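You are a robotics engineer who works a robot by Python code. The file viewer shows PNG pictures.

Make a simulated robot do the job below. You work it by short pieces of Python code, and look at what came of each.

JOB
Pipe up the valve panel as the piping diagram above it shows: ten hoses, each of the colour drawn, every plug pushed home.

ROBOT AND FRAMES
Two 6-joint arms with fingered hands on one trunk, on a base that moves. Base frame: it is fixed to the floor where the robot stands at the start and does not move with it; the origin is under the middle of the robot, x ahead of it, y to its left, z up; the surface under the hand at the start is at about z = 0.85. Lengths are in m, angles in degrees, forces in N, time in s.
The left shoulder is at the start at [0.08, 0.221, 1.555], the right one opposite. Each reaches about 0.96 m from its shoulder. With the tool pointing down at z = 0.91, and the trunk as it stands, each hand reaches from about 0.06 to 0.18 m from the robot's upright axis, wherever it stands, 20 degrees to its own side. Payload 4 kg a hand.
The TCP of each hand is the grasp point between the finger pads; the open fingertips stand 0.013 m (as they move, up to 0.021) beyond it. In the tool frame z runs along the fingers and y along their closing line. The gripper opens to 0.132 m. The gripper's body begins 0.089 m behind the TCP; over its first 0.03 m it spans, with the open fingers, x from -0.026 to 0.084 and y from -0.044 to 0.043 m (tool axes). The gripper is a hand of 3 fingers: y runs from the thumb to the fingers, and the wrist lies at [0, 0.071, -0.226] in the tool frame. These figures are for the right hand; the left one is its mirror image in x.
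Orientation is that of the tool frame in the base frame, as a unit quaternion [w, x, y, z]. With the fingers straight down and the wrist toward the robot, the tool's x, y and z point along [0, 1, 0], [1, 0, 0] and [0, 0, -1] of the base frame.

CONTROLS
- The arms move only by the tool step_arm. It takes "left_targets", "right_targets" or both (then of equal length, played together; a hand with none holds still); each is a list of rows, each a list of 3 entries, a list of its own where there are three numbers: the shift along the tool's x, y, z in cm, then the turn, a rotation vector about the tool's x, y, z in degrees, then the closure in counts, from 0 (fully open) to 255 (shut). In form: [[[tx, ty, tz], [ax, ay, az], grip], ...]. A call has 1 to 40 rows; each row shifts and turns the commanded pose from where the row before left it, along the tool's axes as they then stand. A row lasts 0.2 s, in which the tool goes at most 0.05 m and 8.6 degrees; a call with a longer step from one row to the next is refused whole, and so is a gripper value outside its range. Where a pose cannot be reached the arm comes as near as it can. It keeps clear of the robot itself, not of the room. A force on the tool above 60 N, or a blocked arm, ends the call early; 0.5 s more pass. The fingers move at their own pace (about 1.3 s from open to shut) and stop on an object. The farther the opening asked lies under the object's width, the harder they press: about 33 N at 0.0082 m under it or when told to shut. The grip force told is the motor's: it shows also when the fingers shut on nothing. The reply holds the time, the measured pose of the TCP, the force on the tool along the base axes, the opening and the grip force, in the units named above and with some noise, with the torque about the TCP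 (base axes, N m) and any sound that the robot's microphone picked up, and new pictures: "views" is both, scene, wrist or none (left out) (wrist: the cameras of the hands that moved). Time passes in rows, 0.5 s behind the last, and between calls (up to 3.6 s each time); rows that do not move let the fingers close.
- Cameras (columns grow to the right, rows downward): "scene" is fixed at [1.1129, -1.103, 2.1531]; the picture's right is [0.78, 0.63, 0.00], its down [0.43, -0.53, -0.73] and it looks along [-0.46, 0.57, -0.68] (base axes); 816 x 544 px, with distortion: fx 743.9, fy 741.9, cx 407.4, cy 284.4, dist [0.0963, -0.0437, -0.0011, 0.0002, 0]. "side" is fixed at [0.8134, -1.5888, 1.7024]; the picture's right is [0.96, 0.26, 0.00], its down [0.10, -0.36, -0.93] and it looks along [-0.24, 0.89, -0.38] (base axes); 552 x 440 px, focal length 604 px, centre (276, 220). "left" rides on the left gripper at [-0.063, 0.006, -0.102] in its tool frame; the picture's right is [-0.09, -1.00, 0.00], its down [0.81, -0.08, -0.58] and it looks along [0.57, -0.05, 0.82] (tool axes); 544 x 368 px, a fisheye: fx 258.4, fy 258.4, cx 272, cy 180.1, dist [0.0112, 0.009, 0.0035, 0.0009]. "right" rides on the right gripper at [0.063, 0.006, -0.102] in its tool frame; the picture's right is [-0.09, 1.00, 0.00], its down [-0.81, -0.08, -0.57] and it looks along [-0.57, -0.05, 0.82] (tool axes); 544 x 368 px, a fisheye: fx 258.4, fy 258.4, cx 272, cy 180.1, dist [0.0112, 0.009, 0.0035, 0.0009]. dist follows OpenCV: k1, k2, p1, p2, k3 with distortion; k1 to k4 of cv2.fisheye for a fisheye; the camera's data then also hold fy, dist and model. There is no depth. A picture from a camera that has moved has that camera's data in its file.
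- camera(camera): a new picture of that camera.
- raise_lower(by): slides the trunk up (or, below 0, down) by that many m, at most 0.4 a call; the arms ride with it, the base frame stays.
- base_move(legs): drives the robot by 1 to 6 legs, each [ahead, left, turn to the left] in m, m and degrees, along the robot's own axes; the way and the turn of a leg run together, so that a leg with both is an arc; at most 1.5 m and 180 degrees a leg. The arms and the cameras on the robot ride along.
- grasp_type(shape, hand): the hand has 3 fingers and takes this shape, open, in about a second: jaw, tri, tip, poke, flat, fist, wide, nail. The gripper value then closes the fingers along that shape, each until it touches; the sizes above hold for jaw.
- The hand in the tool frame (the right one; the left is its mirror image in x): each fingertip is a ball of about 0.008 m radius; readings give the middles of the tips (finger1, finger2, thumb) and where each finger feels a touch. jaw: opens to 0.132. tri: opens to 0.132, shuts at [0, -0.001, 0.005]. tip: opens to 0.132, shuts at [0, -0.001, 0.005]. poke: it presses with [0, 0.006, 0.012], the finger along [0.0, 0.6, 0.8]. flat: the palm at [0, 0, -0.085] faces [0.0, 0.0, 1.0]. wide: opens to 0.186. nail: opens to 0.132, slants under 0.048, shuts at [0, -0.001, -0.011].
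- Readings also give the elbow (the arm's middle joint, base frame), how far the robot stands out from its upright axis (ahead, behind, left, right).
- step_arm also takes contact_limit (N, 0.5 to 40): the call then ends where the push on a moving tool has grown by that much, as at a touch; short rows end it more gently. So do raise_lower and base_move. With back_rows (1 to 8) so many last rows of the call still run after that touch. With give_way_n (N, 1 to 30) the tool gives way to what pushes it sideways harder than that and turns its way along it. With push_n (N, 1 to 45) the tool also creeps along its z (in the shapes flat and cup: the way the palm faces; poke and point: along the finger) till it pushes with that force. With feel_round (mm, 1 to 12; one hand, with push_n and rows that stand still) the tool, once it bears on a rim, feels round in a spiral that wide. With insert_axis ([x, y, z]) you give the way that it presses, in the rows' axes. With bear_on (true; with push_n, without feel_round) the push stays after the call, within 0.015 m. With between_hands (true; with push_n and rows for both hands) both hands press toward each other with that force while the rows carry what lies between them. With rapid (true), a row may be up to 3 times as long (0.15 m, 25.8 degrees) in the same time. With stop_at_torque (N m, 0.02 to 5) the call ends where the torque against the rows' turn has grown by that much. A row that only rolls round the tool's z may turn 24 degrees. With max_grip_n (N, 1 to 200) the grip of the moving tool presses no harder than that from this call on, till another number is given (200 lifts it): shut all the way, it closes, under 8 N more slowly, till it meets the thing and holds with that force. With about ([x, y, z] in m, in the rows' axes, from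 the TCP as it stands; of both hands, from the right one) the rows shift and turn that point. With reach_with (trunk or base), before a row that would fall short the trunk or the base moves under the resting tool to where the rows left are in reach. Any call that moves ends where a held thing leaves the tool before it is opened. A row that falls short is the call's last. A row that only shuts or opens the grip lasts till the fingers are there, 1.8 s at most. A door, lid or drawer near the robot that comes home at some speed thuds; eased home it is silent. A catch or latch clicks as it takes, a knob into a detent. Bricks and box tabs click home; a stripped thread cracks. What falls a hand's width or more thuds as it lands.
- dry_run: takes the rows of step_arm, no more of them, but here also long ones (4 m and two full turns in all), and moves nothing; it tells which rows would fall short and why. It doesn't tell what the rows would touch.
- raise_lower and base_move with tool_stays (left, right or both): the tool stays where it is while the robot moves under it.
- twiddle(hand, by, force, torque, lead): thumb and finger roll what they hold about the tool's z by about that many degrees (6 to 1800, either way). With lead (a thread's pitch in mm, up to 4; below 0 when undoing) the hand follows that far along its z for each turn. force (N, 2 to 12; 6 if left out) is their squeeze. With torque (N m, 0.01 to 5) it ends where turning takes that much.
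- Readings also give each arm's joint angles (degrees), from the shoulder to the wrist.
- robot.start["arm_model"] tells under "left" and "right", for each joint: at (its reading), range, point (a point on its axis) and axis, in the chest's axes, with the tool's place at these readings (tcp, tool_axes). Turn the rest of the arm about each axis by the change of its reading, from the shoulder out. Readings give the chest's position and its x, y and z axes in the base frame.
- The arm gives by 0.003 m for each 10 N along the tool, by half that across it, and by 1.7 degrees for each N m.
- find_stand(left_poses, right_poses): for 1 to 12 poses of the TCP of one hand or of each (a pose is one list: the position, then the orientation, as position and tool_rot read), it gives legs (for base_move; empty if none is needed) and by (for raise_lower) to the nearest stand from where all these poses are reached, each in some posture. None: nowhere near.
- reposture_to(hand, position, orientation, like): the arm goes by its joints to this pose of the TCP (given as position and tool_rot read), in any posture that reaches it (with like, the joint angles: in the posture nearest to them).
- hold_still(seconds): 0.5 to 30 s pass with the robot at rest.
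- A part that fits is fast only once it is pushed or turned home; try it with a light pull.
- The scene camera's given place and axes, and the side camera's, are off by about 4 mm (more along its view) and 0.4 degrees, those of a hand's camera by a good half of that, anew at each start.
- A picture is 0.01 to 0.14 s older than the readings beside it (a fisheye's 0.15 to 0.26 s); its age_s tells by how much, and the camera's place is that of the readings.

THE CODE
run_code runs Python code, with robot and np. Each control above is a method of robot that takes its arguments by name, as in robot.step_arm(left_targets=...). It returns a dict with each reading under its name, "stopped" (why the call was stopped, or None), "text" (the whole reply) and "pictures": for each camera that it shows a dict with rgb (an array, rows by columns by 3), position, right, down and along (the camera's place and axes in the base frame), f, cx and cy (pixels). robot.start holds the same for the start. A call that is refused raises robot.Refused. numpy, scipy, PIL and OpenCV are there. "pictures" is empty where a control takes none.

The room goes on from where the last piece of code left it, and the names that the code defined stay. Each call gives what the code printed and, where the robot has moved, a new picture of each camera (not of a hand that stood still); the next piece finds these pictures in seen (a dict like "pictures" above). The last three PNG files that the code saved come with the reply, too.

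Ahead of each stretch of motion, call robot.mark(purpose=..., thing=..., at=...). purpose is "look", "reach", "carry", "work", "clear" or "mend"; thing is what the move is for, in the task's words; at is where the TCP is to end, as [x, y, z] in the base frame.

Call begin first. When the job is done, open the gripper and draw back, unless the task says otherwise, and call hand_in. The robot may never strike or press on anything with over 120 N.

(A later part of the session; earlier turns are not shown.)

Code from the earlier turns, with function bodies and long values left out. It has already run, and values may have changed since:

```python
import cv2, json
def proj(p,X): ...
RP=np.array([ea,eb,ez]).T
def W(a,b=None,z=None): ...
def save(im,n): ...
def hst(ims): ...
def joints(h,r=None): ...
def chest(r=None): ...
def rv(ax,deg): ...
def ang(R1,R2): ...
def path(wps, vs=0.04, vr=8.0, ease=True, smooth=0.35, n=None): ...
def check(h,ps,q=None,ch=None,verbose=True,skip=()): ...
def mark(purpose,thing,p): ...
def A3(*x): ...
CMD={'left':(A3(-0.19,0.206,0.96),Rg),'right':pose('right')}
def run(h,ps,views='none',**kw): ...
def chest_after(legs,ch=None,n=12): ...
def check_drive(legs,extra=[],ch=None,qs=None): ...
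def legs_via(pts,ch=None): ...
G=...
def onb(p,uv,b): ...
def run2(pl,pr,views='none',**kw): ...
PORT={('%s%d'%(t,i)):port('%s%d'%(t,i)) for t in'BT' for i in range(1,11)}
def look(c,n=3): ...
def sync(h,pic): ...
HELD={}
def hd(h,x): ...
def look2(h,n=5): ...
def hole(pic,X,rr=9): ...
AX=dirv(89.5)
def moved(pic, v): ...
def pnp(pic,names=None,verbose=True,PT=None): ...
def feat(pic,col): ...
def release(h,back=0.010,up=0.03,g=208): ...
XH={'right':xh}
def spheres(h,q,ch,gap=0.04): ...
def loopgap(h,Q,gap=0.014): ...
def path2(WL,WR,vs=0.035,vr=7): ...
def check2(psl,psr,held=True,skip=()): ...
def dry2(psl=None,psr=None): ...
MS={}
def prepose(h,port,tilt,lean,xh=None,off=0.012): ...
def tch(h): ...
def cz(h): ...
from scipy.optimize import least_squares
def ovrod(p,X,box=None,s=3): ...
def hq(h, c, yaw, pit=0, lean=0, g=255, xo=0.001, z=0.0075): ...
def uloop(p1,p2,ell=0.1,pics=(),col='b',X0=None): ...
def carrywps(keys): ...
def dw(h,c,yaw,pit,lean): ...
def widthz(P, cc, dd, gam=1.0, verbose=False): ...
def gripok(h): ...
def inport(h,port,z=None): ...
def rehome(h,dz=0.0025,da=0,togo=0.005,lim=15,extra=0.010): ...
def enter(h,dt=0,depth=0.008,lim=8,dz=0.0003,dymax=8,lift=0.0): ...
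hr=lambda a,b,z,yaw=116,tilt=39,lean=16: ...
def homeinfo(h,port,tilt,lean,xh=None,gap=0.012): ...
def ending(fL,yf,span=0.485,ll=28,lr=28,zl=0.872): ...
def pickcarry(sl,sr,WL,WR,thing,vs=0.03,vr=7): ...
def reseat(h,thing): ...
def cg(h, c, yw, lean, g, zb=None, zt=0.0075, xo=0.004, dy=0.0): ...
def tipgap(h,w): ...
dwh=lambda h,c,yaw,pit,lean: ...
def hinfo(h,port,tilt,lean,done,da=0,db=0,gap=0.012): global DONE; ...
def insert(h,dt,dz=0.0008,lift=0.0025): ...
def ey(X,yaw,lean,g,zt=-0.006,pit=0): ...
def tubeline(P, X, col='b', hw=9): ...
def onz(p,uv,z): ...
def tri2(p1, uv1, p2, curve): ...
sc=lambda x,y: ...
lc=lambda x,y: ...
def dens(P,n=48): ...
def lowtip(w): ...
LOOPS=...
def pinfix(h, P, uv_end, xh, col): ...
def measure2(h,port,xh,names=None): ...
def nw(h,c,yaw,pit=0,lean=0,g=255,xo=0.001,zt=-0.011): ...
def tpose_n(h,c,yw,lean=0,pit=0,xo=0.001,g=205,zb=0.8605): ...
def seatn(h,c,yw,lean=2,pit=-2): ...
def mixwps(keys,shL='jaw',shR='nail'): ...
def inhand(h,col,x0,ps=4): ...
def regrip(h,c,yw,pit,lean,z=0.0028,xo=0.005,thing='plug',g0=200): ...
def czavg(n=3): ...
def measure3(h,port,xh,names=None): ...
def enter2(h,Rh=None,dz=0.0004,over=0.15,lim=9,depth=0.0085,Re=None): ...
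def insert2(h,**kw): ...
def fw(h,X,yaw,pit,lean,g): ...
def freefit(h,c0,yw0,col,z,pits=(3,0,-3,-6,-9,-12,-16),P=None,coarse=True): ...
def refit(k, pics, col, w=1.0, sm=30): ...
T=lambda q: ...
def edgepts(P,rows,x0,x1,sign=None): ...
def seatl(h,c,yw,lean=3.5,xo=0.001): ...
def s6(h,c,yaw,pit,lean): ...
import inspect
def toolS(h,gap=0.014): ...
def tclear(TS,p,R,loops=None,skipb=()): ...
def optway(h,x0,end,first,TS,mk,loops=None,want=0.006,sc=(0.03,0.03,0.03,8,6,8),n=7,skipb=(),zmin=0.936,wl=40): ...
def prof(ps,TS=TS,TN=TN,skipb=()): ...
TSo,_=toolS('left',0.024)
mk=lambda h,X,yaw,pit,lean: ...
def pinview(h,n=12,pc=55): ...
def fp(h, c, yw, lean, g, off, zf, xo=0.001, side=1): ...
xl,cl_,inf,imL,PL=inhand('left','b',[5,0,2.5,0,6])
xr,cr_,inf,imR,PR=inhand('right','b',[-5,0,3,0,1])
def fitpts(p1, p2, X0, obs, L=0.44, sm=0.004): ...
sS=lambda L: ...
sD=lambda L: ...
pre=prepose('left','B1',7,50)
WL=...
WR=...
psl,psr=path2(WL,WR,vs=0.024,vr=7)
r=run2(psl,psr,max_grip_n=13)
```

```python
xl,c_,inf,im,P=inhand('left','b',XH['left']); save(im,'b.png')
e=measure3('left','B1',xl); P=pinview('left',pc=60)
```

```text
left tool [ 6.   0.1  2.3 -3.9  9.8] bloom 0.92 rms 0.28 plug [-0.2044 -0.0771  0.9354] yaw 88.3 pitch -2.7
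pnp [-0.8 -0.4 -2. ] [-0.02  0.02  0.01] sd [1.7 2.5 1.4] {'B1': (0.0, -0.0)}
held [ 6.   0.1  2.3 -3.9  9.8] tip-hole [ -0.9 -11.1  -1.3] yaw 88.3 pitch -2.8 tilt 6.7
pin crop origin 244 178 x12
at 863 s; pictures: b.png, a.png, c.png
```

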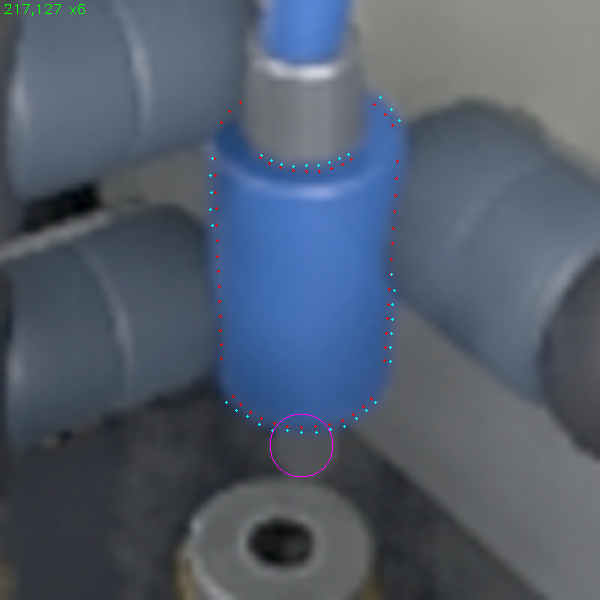

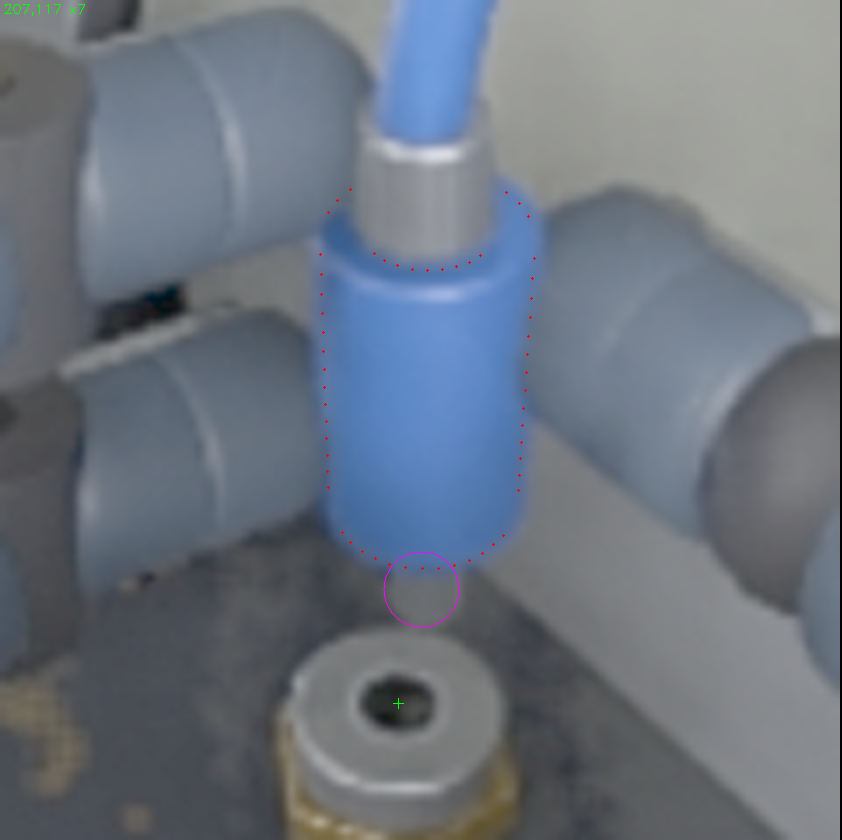

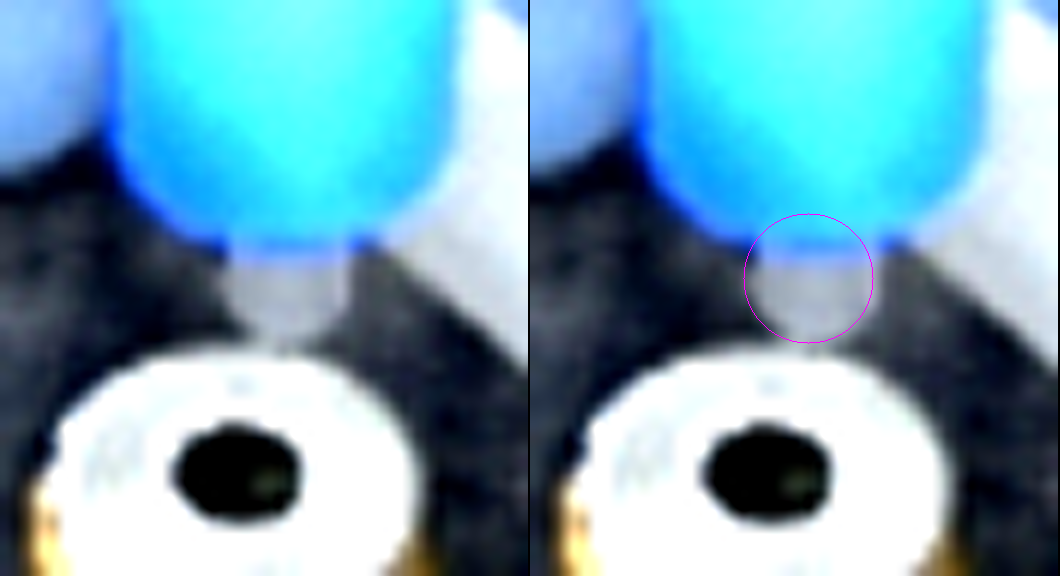

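```python
P=look2('left',10); sync('left',P)
uv=proj(P,W(PORT['T2'])); print(uv); u2,ar=hole(P,PORT['T2']); print(u2,ar)
x0,y0=28,312; im=cv2.resize(G(P['rgb'],0.8)[y0:y0+50,x0:x0+50],None,fx=14,fy=14,interpolation=cv2.INTER_CUBIC)
for q,col in((uv,(255,0,0)),(u2,(0,255,0))):
    if np.isfinite(q).all(): cv2.drawMarker(im,(int((q[0]-x0+.5)*14),int((q[1]-y0+.5)*14)),col,cv2.MARKER_CROSS,12,1)
save(im,'a.png')
```

```text
[ 47.2205 331.349 ]
[ 45.2851 334.3998] 100.94444444444446
at 863 s; pictures: a.png
```

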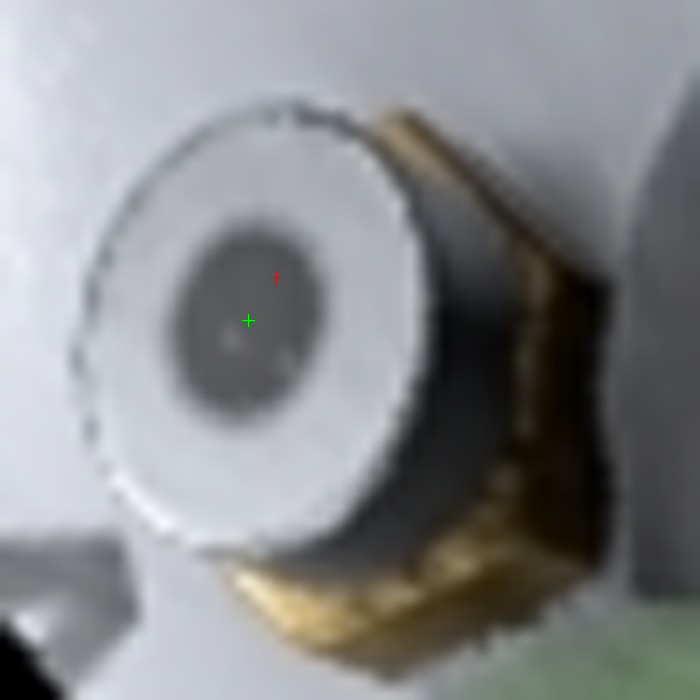

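```python
srcp=inspect.getsource(pnp).replace("0.45<ar/ex<1.6","0.45<ar/ex<(2.6 if k in FORCE else 1.6)")
FORCE=['T2']; exec(srcp)
xl[3]=-4.7; xl[4]=9.4
e=measure3('left','B1',xl); P=pinview('left',pc=60)
```

```text
pnp [-0.2 -0.6 -1.6] [ 0.12  0.58 -0.  ] sd [0.5 0.4 1. ] {'B1': (0.1, 0.1), 'T2': (-0.0, -0.1)}
held [ 6.   0.1  2.3 -4.7  9.4] tip-hole [ -1.3 -11.1  -1.5] yaw 89.1 pitch -2.9 tilt 6.8
pin crop origin 245 179 x12
at 863 s; pictures: a.png, c.png
```

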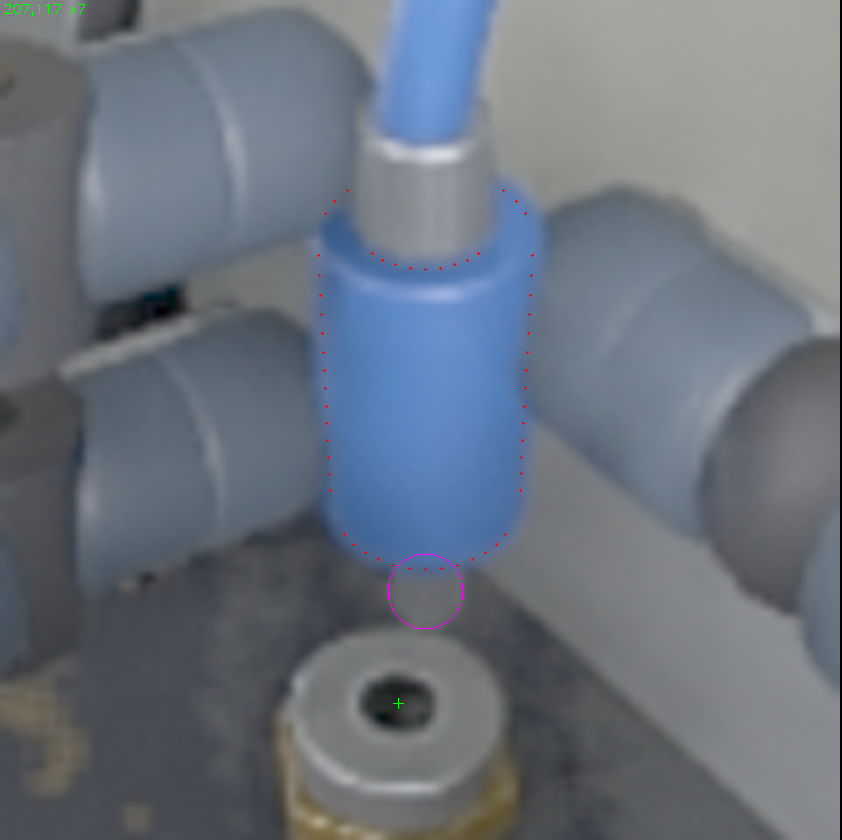

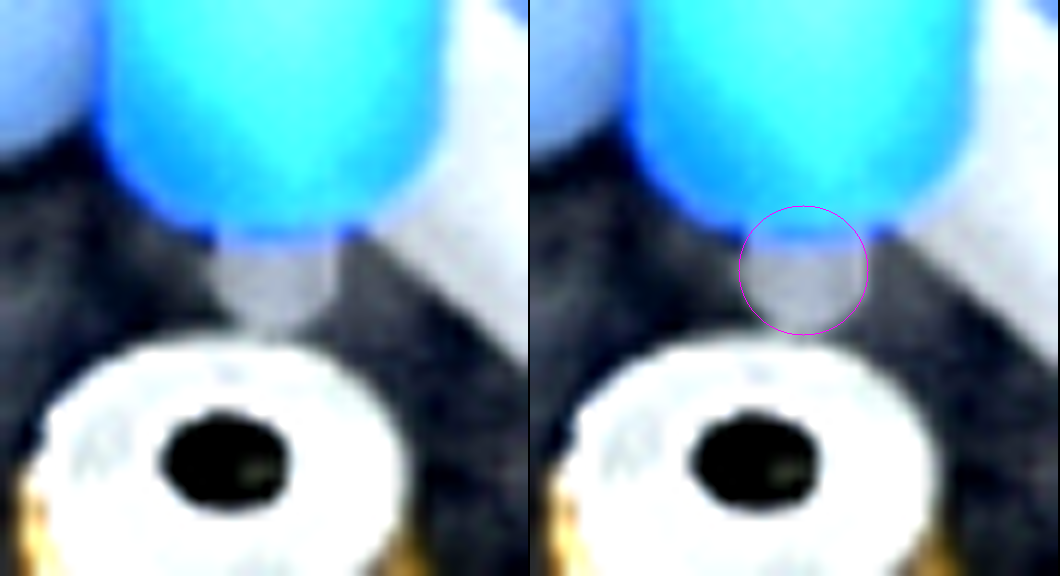

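```python
Rt=MS['left']['tcp'][1]; Re=rv(A3(1,0,0),2.4)@Rt
r=insert2('left',Re=Re,up=0.0003,dz=0.0003)
```

```text
grip shift [ 0.2 -0.  -0.4]
enter: depth 7.5 F [ 0.2 -3.4  1.4] M [ 0.06 -0.01 -0.04]  None
left gap 13.3 gf 15.7 tips [[10.8, 3.8], [12.8, 3.7], [-11.9, 3.2]] d [[4.1, -2.5, -1.5], [-1.2, -5.9, 0.3], [1.4, 6.2, -1.6]]  
cz 2.4 wedge -14
home: depth 14.9 F [-0.6 -7.4  2.9] M [ 0.14 -0.02 -0.05] stopped HEARD snap
left gap 0.014 gf 20.2 touch [[-0.0073, 0.0076, 0.0024], [0.0121, 0.0077, 0.0037], [0.0004, -0.0046, 0.0008]] [-22, 0, -14]
['T3', 'B5', 'B6', 'T8', 'B4', 'T6', 'B7', 'T5', 'B8', 'T10', 'B3', 'T1', 'B2', 'T4', 'B1']
at 869 s; pictures: scene, left, side
```

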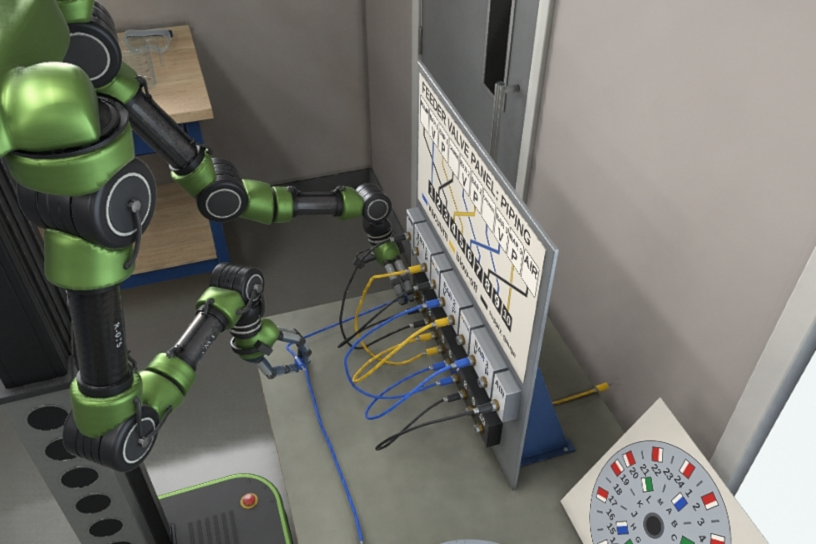

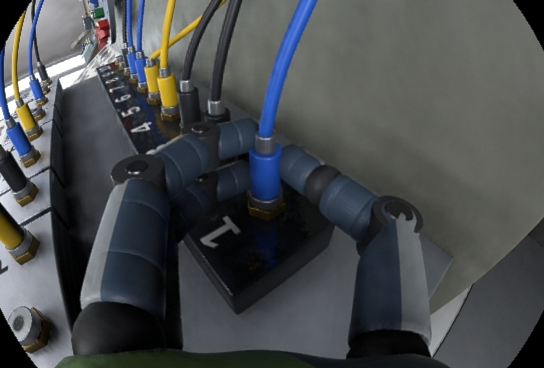

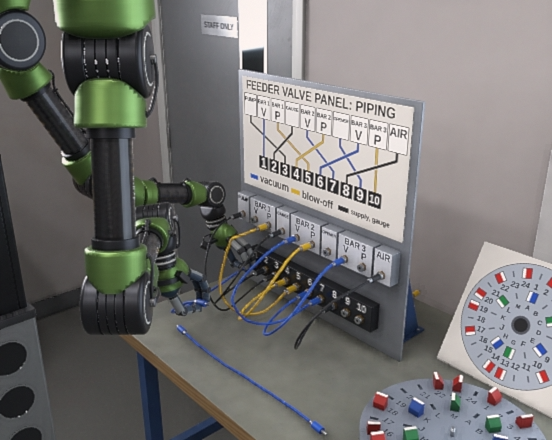

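```python
xr,c_,inf,im,P=inhand('right','b',XH['right']); XH['right']=xr.copy(); HELD['right']=hd('right',xr); save(im,'b.png')
op,out=release('left',back=0.012,up=0.025); g=208
preR=prepose('right','T2',xr[4],13)
WL=[out[0],out[1],fw('left',(-0.255,-0.12,0.948),88,5,53,g),fw('left',(-0.295,-0.21,0.955),98,6,48,206),fw('left',(-0.325,-0.28,0.96),130,6,36,203),fw('left',(-0.338,-0.315,0.95),160,4,24,200),fw('left',(-0.34,-0.325,0.93),172,2,18,200),fw('left',(-0.34,-0.325,0.915),175,1,14,200)]
c0=(*CMD['right'],255)
WR=[c0,c0,c0,dw('right',(-0.028,-0.335,1.02),18,13,37),dw('right',(-0.06,-0.305,1.07),38,15,38),dw('right',(-0.14,-0.235,1.105),70,16,36),dw('right',(-0.195,-0.135,1.09),89,10,23),preR]
psl,psr=path2(WL,WR,vs=0.024,vr=7); print(len(psl))
ol,orr=check2(psl,psr,held=False,skip=('B1','T2')); prof(psl[:14],TS=TSo,skipb=('B1',))
print([float(round(np.linalg.norm(p+R@HELD['right'][0]-(PORT['B1']-0.013*AX)),3)) for p,R,g in psr[::4]])
dry2(op+psl,[c0]*3+psr)
```

```text
right tool [-5.5  1.   2.8 -5.4 -2.4] bloom 0.28 rms 0.42 plug [-0.024  -0.3398  1.0031] yaw 9.2 pitch 10.6
30
left n 30 ikerr 0.0000 margin 3.6@29 [   4.  -15.  101.   -5. -111.  -10.] maxstep 8 clear 0.009 tip-botblk@0 end [   4.  -15.  101.   -5. -111.  -10.]
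right n 30 ikerr 0.0000 margin 3.6@16 [ -44.  -15.  126.  -16. -111.   -8.] maxstep 11 clear 0.009 finger-T3@29 end [ -34.   39.   56.  -24. -108.  -66.]
arms ((np.float64(0.105), 'wrist', 'cam'), 23) loops (0.022, 'finger', 'h1', 4, array([-0.247, -0.155,  1.028])) (0.009, 'finger', 'h3', 28, array([-0.148, -0.084,  1.073]))
left row max 2.3 cm 7.1 deg; right row max 2.3 cm 6.6 deg; 
26cam/h1 s9 | 24han/h1 s18 | 25fin/h1 s32 | 23fin/h1 s46 | 20fin/h1 s58 | 21fin/h1 s72 | 25fin/h1 s74 | 30fin/h1 s76 | 39fin/h1 s79 | 50fin/h1 s80 | 62fin/h1 s82 | 73fin/h1 s84 | 84fin/h1 s86 | 94fin/h1 s87
[0.344, 0.344, 0.343, 0.332, 0.305, 0.255, 0.194, 0.147]
dry: every row is in reach
at 869 s; pictures: scene, side, b.png
```

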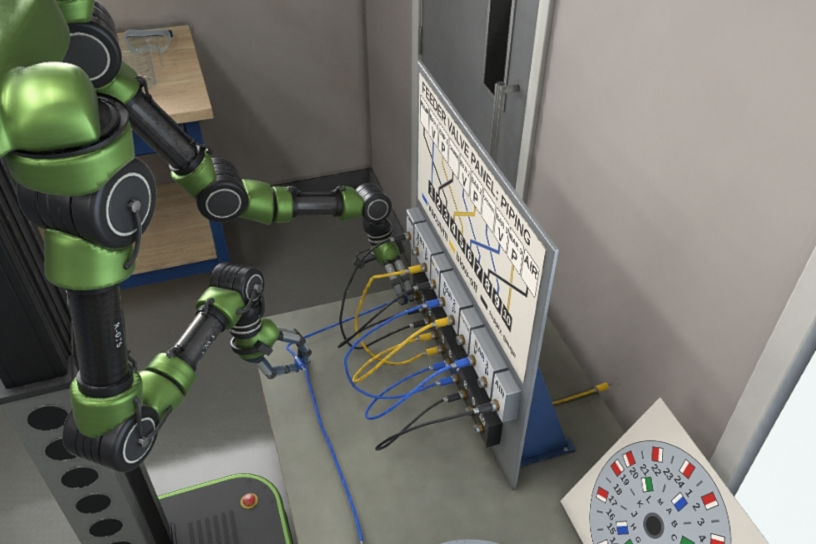

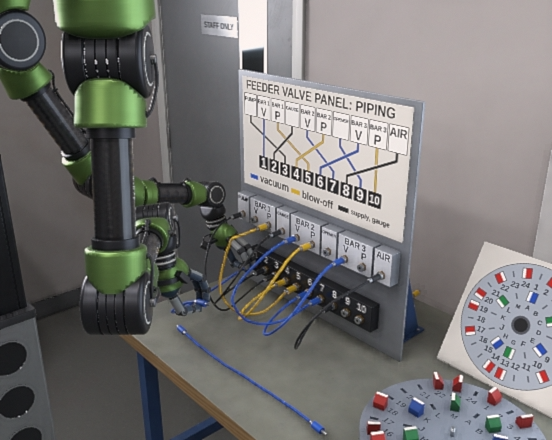

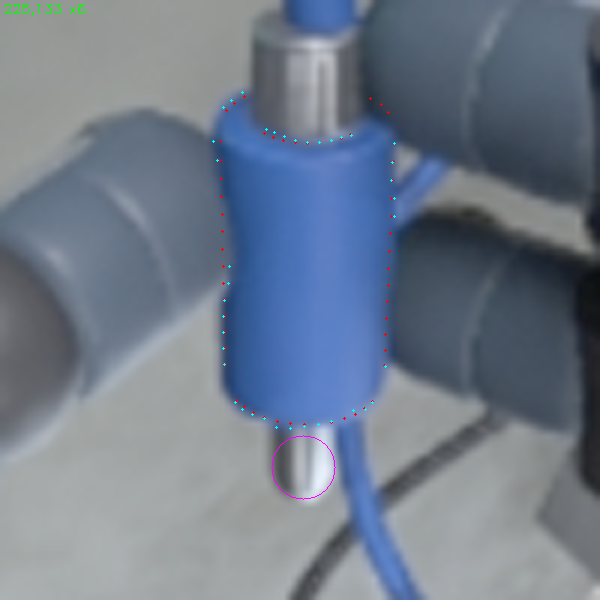

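```python
preR=prepose('right','T2',1.8,13); WR[-1]=preR
psl,psr=path2(WL,WR,vs=0.024,vr=7); ol,orr=check2(psl,psr,held=False,skip=('B1','T2'))
if dry2(op+psl,[c0]*3+psr):
    k=next(i for i,p in enumerate(psr) if np.linalg.norm(p[0]-c0[0])>1e-4); print(k)
    mark('clear','blue hose, plug in port 1',psl[k][0]); r=run('left',op+psl[:k],max_grip_n=13); print(r['stopped'])
    if not r['stopped']:
        mark('carry','blue hose, right plug to BAR 1 V',preR[0]); r=run2(psl[k:],psr[k:],max_grip_n=13); print(r['stopped'],r.get('heard')); tch('right'); print(cz('right'),np.round(np.array(r['right_contact_force'])@RP,1))
```

```text
left n 30 ikerr 0.0000 margin 3.6@29 [   4.  -15.  101.   -5. -111.  -10.] maxstep 8 clear 0.009 tip-botblk@0 end [   4.  -15.  101.   -5. -111.  -10.]
right n 30 ikerr 0.0000 margin 3.6@16 [ -44.  -15.  126.  -16. -111.   -9.] maxstep 10 clear 0.008 finger-T3@29 end [ -35.   37.   60.  -26. -107.  -64.]
arms ((np.float64(0.106), 'wrist', 'cam'), 23) loops (0.022, 'finger', 'h1', 4, array([-0.247, -0.155,  1.028])) (0.007, 'finger', 'h3', 29, array([-0.148, -0.084,  1.073]))
left row max 2.3 cm 7.1 deg; right row max 2.3 cm 6.6 deg; 
dry: every row is in reach
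5
None
None None
right gap 13.6 gf 9.4 tips [[15.1, 5.1], [14.0, 5.7], [-11.9, 2.6]] d [[-3.8, -5.1, -1.3], [0.4, -6.3, -2.0], [-0.8, 7.0, 0.1]]  
3.225 [ 0.6  0.7 -0.2]
at 877 s; pictures: scene, right, left, side
```

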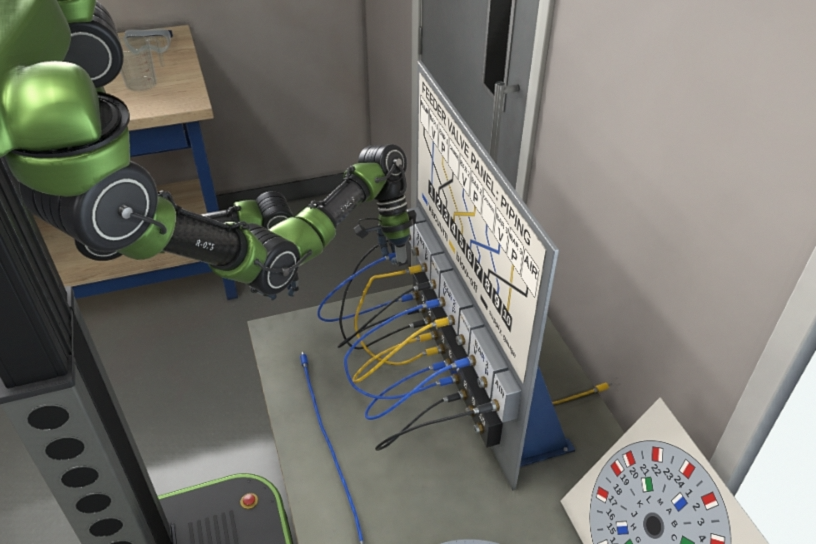

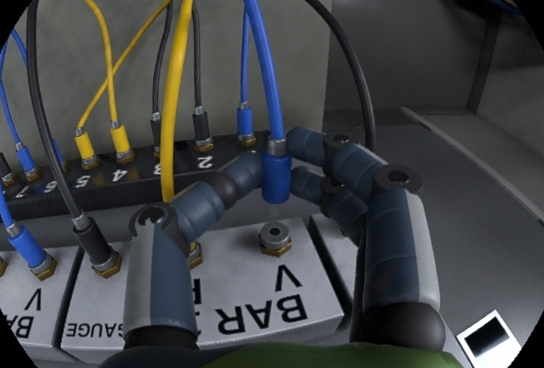

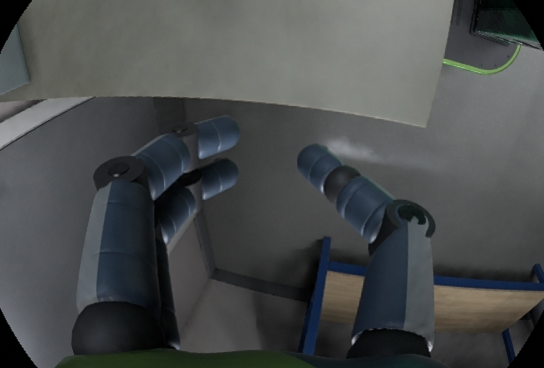

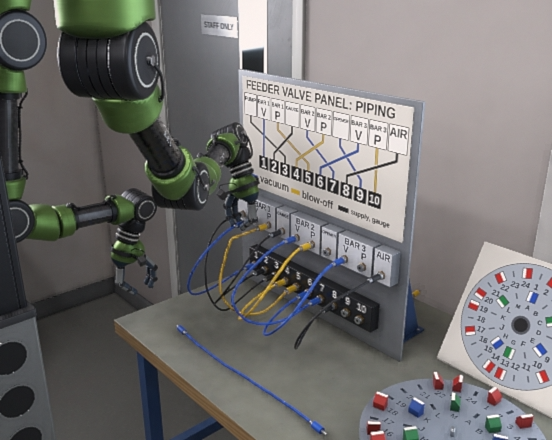

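```python
xr,c_,inf,im,P=inhand('right','b',XH['right']); save(im,'b.png')
PCOL=dict(B1='b',B4='y',B5='y',B6='b',B7='b',T3='y',T5='b',T6='y',T8='b',T2='b',B9='b',T7='b')
def plugcen(pic,k,show=None):
    # measured minus modelled centroid of a seated plug's coloured body
    th=np.linspace(0,6.28,24,endpoint=False); ring=0.007*np.c_[np.cos(th),0*th,np.sin(th)]
    uv=proj(pic,W(np.vstack([PORT[k]+ring,PORT[k]-0.026*AX+ring]))); S=8; x0,y0=np.floor(uv.min(0)).astype(int)-5; x1,y1=np.ceil(uv.max(0)).astype(int)+6
    if x0<0 or y0<0 or x1>544 or y1>368: return None
    def mask(uv):
        m=np.zeros(((y1-y0)*S,(x1-x0)*S),np.uint8); cv2.fillConvexPoly(m,cv2.convexHull(np.round((uv-[x0,y0]+0.5)*S-0.5).astype(np.int32)),1); return m
    m=mask(uv); fr=mask(proj(pic,W(np.vstack([PORT[k]-0.026*AX+ring*0.62,PORT[k]-0.036*AX+ring*0.62])))); m=m*(1-fr)
    f=cv2.resize(feat(pic,PCOL[k])[y0:y1,x0:x1].astype(np.float32),None,fx=S,fy=S,interpolation=cv2.INTER_LINEAR); lv=np.median(f[m>0]); g=np.clip(f/lv,0,1)
    res=cv2.matchTemplate(g,m[4*S:-4*S,4*S:-4*S].astype(np.float32),cv2.TM_CCOEFF_NORMED); _,sc,_,loc=cv2.minMaxLoc(res); d=(np.array(loc)-4*S)/S
    if show is not None:
        im=cv2.resize(G(pic['rgb'],0.7)[y0:y1,x0:x1],None,fx=S,fy=S,interpolation=cv2.INTER_CUBIC); cs,_=cv2.findContours(m,cv2.RETR_LIST,cv2.CHAIN_APPROX_NONE); cv2.drawContours(im,cs,-1,(255,0,0),1); show.append(im)
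    return np.round(d,2),round(sc,2)
P=look2('right',10); Pq=moved(P,np.r_[0.0005,0.0018,0.0005,np.radians([-0.32,-0.09,0.13])]); Pp=pnp(Pq); sh=[]
print({k:plugcen(Pp,k,sh) for k in('B1','B4','B5','B7','T5')}); save(hst(sh),'a.png')
```

```text
right tool [-5.3  1.1  2.8 -6.2 -1.3] bloom 0.3 rms 0.2 plug [-0.2015 -0.0799  1.0736] yaw 88.1 pitch 2.8
pnp [-0.5 -1.3 -1.3] [-0.03  0.    0.01] sd [0.8 2.6 2.3] {'T2': (0.0, -0.0)}
{'B1': (array([-0.5 ,  1.38]), 0.92), 'B4': (array([0.75, 1.5 ]), 0.9), 'B5': (array([0.88, 1.38]), 0.9), 'B7': (array([1.  , 1.38]), 0.93), 'T5': None}
at 877 s; pictures: b.png, a.png
```

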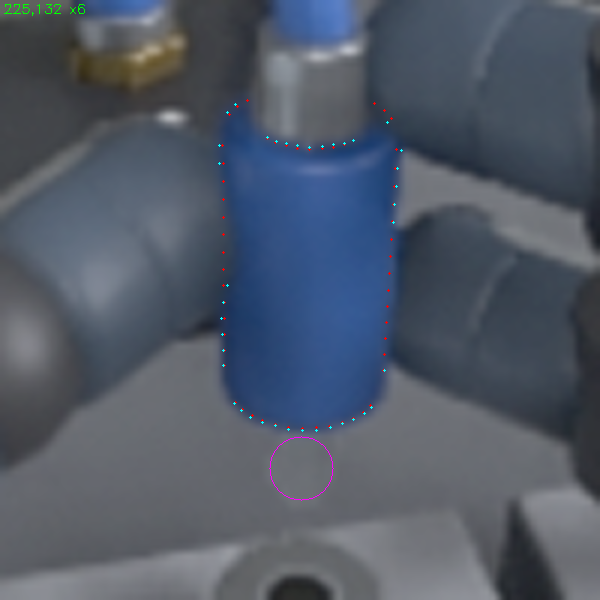

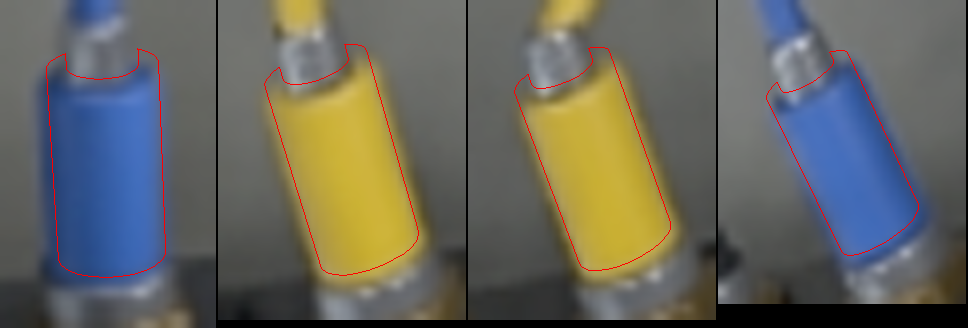

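```python
def plugcen(pic,k,show=None):
    th=np.linspace(0,6.28,24,endpoint=False); ring=0.007*np.c_[np.cos(th),0*th,np.sin(th)]
    uv=proj(pic,W(np.vstack([PORT[k]+ring,PORT[k]-0.026*AX+ring]))); S=8; x0,y0=np.floor(uv.min(0)).astype(int)-5; x1,y1=np.ceil(uv.max(0)).astype(int)+6
    if x0<-8 or y0<-8 or x1>552 or y1>376: return None
    def mask(uv):
        m=np.zeros(((y1-y0)*S,(x1-x0)*S),np.uint8); cv2.fillConvexPoly(m,cv2.convexHull(np.round((uv-[x0,y0]+0.5)*S-0.5).astype(np.int32)),1); return m
    m=mask(uv); fr=mask(proj(pic,W(np.vstack([PORT[k]-0.026*AX+ring*0.62,PORT[k]-0.036*AX+ring*0.62])))); m=m*(1-fr)
    F=np.pad(feat(pic,PCOL[k]),10)[y0+10:y1+10,x0+10:x1+10]
    f=cv2.resize(F.astype(np.float32),None,fx=S,fy=S,interpolation=cv2.INTER_LINEAR); lv=np.percentile(f[m>0],30); g=np.clip(f/lv,0,1).astype(np.float32)
    res=cv2.matchTemplate(g,m[3*S:-3*S,3*S:-3*S].astype(np.float32),cv2.TM_CCOEFF_NORMED); _,sc,_,loc=cv2.minMaxLoc(res); d=(np.array(loc)-3*S)/S
    if show is not None:
        im=cv2.resize(np.pad(G(pic['rgb'],0.7),((10,10),(10,10),(0,0)))[y0+10:y1+10,x0+10:x1+10],None,fx=S,fy=S,interpolation=cv2.INTER_CUBIC); cs,_=cv2.findContours(m,cv2.RETR_LIST,cv2.CHAIN_APPROX_NONE); cv2.drawContours(im,cs,-1,(255,0,0),1); show.append(im)
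    return np.round(d,2),round(sc,2)
def pnp2(pic,plugs,holes,ax0=0.0005,axs=0.0008):
    P0=pnp(pic,holes,verbose=False); U=P0['U']; O={}; sh=[]
    for k in plugs:
        o=plugcen(P0,k,sh)
        if o and o[1]>0.8: O[k]=proj(P0,W(PORT[k]-0.013*AX))+o[0]
    def f(v):
        q=moved(pic,v[:6]); return np.r_[np.concatenate([(proj(q,W(PORT[k]))-U[k])/0.25 for k in U]+[(proj(q,W(PORT[k]-(0.013-v[6])*AX))-O[k])/0.45 for k in O]),v[:3]/0.003,v[3:6]/0.004,(v[6]-ax0)/axs]
    o=least_squares(f,np.zeros(7),x_scale=[.001]*3+[.003]*3+[.001],loss='soft_l1'); v=o.x
    print('pnp2',np.round(v[:3]*1000,1),np.round(np.degrees(v[3:6]),2),'ax %.1f'%(v[6]*1000),'sd',np.round(np.sqrt(np.diag(np.linalg.inv(o.jac.T@o.jac)))[:3]*1000,1),{k:np.round(e,1).tolist() for k,e in zip(list(U)+list(O),o.fun[:-7].reshape(-1,2))})
    q=moved(pic,v[:6]); q['U']=U; q['v']=v; q['sh']=sh; return q
def measure4(h,port,xh,plugs,holes=None,**kw):
    P=look2(h,10); sync(h,P); Pp=pnp2(P,plugs,holes,**kw); pp_,Rp_=Pp['tcp']; XH[h]=xh=np.array(xh,float); cc,dd=HELD[h]=hd(h,xh); tipt=cc+0.026*dd
    Hh=onb(Pp,hole(Pp,PORT[port])[0],PORT[port][1]); e=pp_+Rp_@tipt-Hh; d=Rp_@dd
    print('held',np.round(xh,1),'tip-hole',np.round(e*1000,1),'yaw %.1f pitch %.1f'%(np.degrees(np.arctan2(d[1],d[0])),np.degrees(np.arcsin(d[2]))),'tilt %.1f'%np.degrees(np.arcsin(Rp_[1,2])))
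    MS[h]=dict(e=e,tipt=tipt,dd=dd,yaw=np.degrees(np.arctan2(d[1],d[0])),tcp=P['tcp'],port=port,dR=P['tcp'][1]@Rp_.T)
    if Pp['sh']: save(hst(Pp['sh']),'a.png')
    return e
e=measure4('right','T2',xr,('B1','B4','B5','B7','T5'),['T2']); P=pinview('right',pc=70)
```

```text
pnp2 [ 0.7 -1.8  0.5] [-0.19  0.14  0.12] ax 0.5 sd [0.6 0.6 0.6] {'T2': [-0.3, -0.1], 'B1': [0.6, -0.4], 'B4': [0.2, -0.2], 'B5': [0.1, -0.1], 'B7': [0.1, -0.0], 'T5': [-0.1, 0.7]}
held [-5.3  1.1  2.8 -6.2 -1.3] tip-hole [  0.1 -15.9   1. ] yaw 88.2 pitch 2.6 tilt 1.7
pin crop origin 252 187 x12
at 877 s; pictures: a.png, c.png
```

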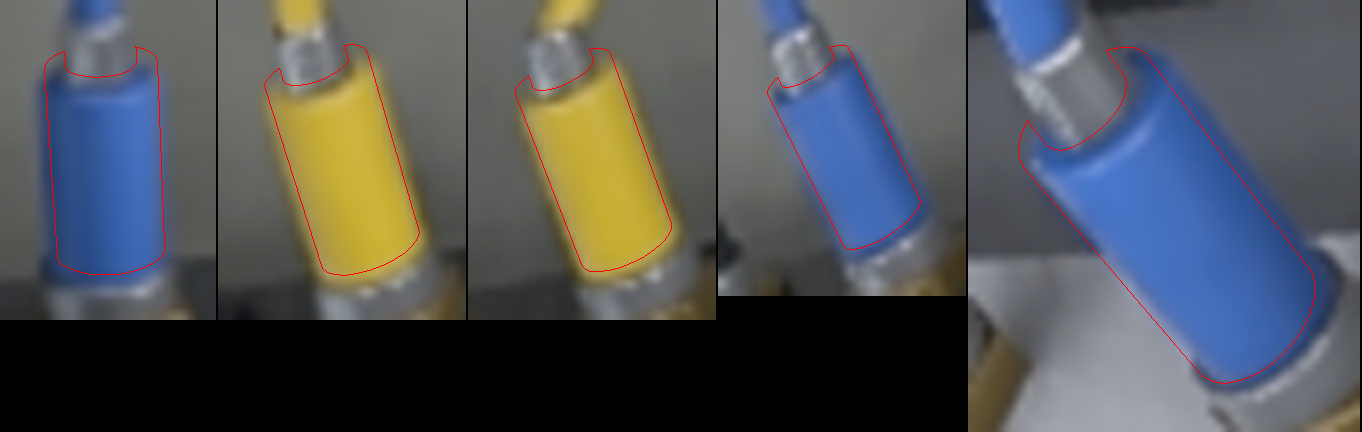

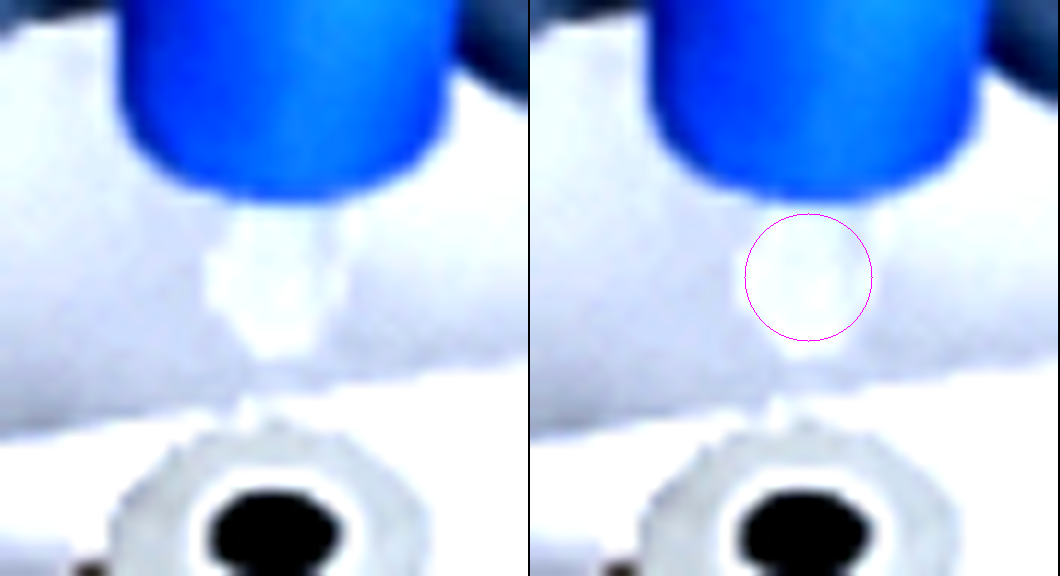

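```python
r=insert2('right',up=0.0006,dz=0.0005)
```

```text
grip shift [ 0.8 -0.   1.5]
enter: depth 6.5 F [ 0.4 -6.7  0. ] M [-0.04  0.01  0.02] stopped None
right gap 12.9 gf 16.1 tips [[13.7, 5.2], [14.0, 5.7], [-10.9, 2.4]] d [[-3.8, -3.4, -0.9], [0.5, -5.7, -2.0], [-0.7, 5.6, 0.4]]  stopped in row 12 (right hand): the force on the tool changed by as much as was asked; the commanded pose now lies on the row's line, as far along as the tool got
cz 3.4 wedge -6
home: depth 11.9 F [-0.5 -3.3  2.3] M [-0.01  0.02  0.08] stopped HEARD snap
right gap 0.0129 gf 19.8 touch [[0.0088, 0.0108, 0.0041], [-0.0105, 0.0082, 0.004], [-0.0011, -0.0043, 0.0018]] [-21, -16, -6]
['T3', 'B5', 'B6', 'T8', 'B4', 'T6', 'B7', 'T5', 'B8', 'T10', 'B3', 'T1', 'B2', 'T4', 'B1', 'T2']
at 883 s; pictures: scene, right, side
```

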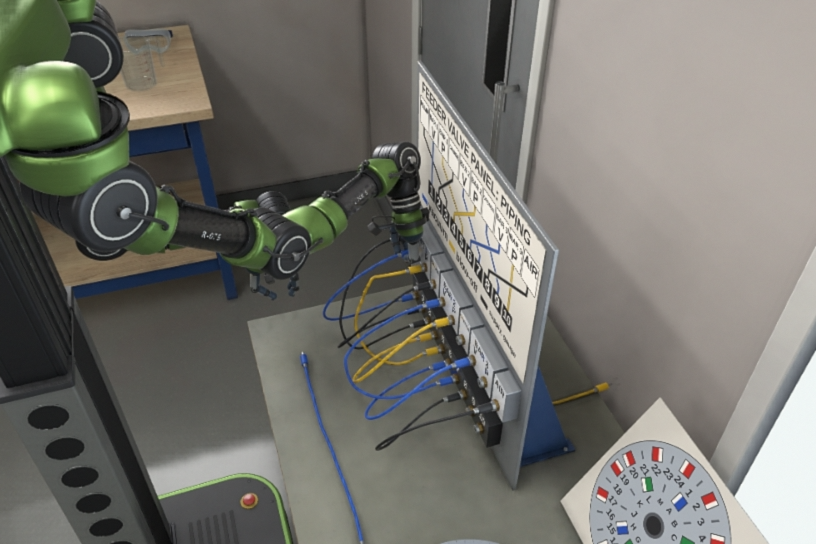

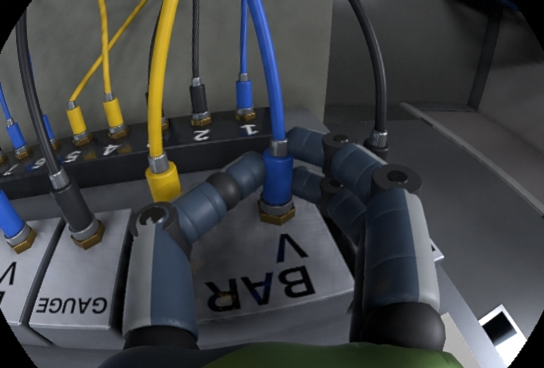

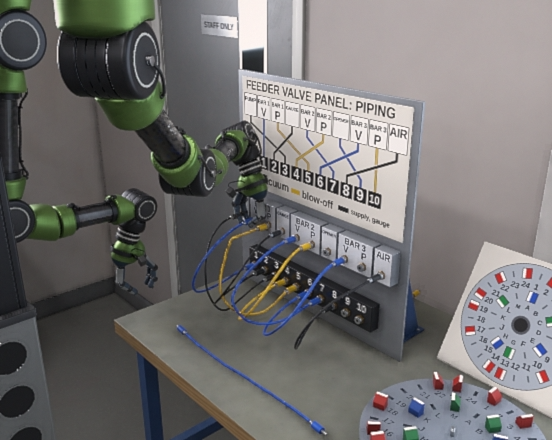

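```python
S1=look('scene',8); D1=look('side',8)
X2=dens(uloop('B1','T2',pics=[S1,D1],col='b',X0=np.array([PORT['B1']-0.036*AX,A3(-0.21,-0.17,0.92),A3(-0.21,-0.25,0.96),A3(-0.2,-0.19,1.04),PORT['T2']-0.036*AX]))); LOOPS['h2']=X2; LOOPS['h2']=X2=refit('h2',[S1,D1],'b'); print(np.round(X2[::4],3).tolist())
for k,col in (('h10','k'),('h8','b'),('h5','b')): LOOPS[k]=refit(k,[S1,D1],col); print(k,np.round(LOOPS[k][::4],3).tolist())
XX=np.vstack([LOOPS[k] for k in('h2','h10','h8','h5')]); save(hst([ovrod(S1,XX,s=4),ovrod(D1,XX,s=4)]),'a.png')
op,out=release('right',back=0.012,up=0.025); DA=0.168
WR=[out[0],out[1],fw('right',(-0.188,-0.135,1.11),85,11,28,206),fw('right',(-0.125,-0.24,1.105),60,16,40,204),fw('right',(0.0,-0.32,1.04),22,11,37,202),fw('right',(0.12,-0.33,0.96),2,4,24,200),hq('right',A3(0.325-DA,-0.322,0.905),-3,1,14,200)]
psr=path(WR,vs=0.035,vr=7.5); print(len(psr))
orr=check('right',psr,skip=('T2',)); print(loopgap('right',orr['Q'],0.026)); dry2(None,op+psr)
legs=legs_via([(chest()[0][0]+DA,-0.662,90)]); print(legs); qs={'left':joints('left'),'right':orr['Q'][-1]}; check_drive(legs,qs=qs)
for h in qs:
    o=[]
    for c in chest_after(legs,chest()):
        S,N=spheres(h,qs[h],c,0.028); d=np.linalg.norm(S[:,None,:3]-np.vstack(list(LOOPS.values()))[None],axis=2).min(1)-S[:,3]-0.003; o.append('%d%s'%(d.min()*1000,N[d.argmin()][:3]))
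    print(h,o)
```

```text
[[-0.204, -0.076, 0.933], [-0.208, -0.113, 0.924], [-0.214, -0.148, 0.91], [-0.216, -0.185, 0.904], [-0.211, -0.22, 0.912], [-0.199, -0.247, 0.935], [-0.189, -0.252, 0.97], [-0.186, -0.234, 1.002], [-0.186, -0.206, 1.026], [-0.19, -0.174, 1.044], [-0.195, -0.14, 1.059], [-0.199, -0.104, 1.07]]
h10 [[0.104, -0.079, 0.933], [0.112, -0.116, 0.923], [0.123, -0.15, 0.91], [0.138, -0.183, 0.909], [0.156, -0.212, 0.922], [0.181, -0.229, 0.943], [0.2, -0.234, 0.975], [0.214, -0.228, 1.008], [0.226, -0.209, 1.037], [0.236, -0.179, 1.056], [0.244, -0.143, 1.066], [0.247, -0.107, 1.071]]
h8 [[0.016, -0.078, 0.933], [0.021, -0.155, 0.911], [0.059, -0.222, 0.911], [0.119, -0.229, 0.956], [0.143, -0.181, 1.014], [0.139, -0.116, 1.062]]
h5 [[0.06, -0.079, 0.933], [0.063, -0.115, 0.934], [0.067, -0.151, 0.928], [0.055, -0.187, 0.922], [0.032, -0.218, 0.923], [0.004, -0.244, 0.936], [-0.019, -0.251, 0.963], [-0.032, -0.234, 0.992], [-0.037, -0.207, 1.019], [-0.035, -0.176, 1.043], [-0.029, -0.14, 1.06], [-0.029, -0.105, 1.071]]
20
right n 20 ikerr 0.0000 margin 3.1@2 [ -34.   28.   81.  -22. -112.  -62.] maxstep 13 clear 0.007 finger-T3@0 end [   6.  -15.  101.   -2. -112.   -3.]
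(0.007, 'tip', 'h2', 0, array([-0.201, -0.076,  1.074]))
dry: every row is in reach
[[-0.001886912799140523, -0.16800045433807043, 0.027208334988841898]]
left clear (0.129, 'hand', 'table') 1 end tcp [-0.1723 -0.3283  0.9147]
right clear (0.0218, 'tip', 'weight') 11 end tcp [ 0.3237 -0.3246  0.9127]
base [(array([ 0.0723, -0.662 ]), np.float64(90.0))]
left ['106cam', '99fin', '87fin', '75fin', '63fin', '53fin', '45fin', '38fin', '34fin', '34fin', '32fin', '33fin']
right ['47fin', '46fin', '45fin', '45fin', '47fin', '52fin', '59fin', '68fin', '78fin', '88fin', '91cam', '96cam']
at 883 s; pictures: scene, side, a.png
```

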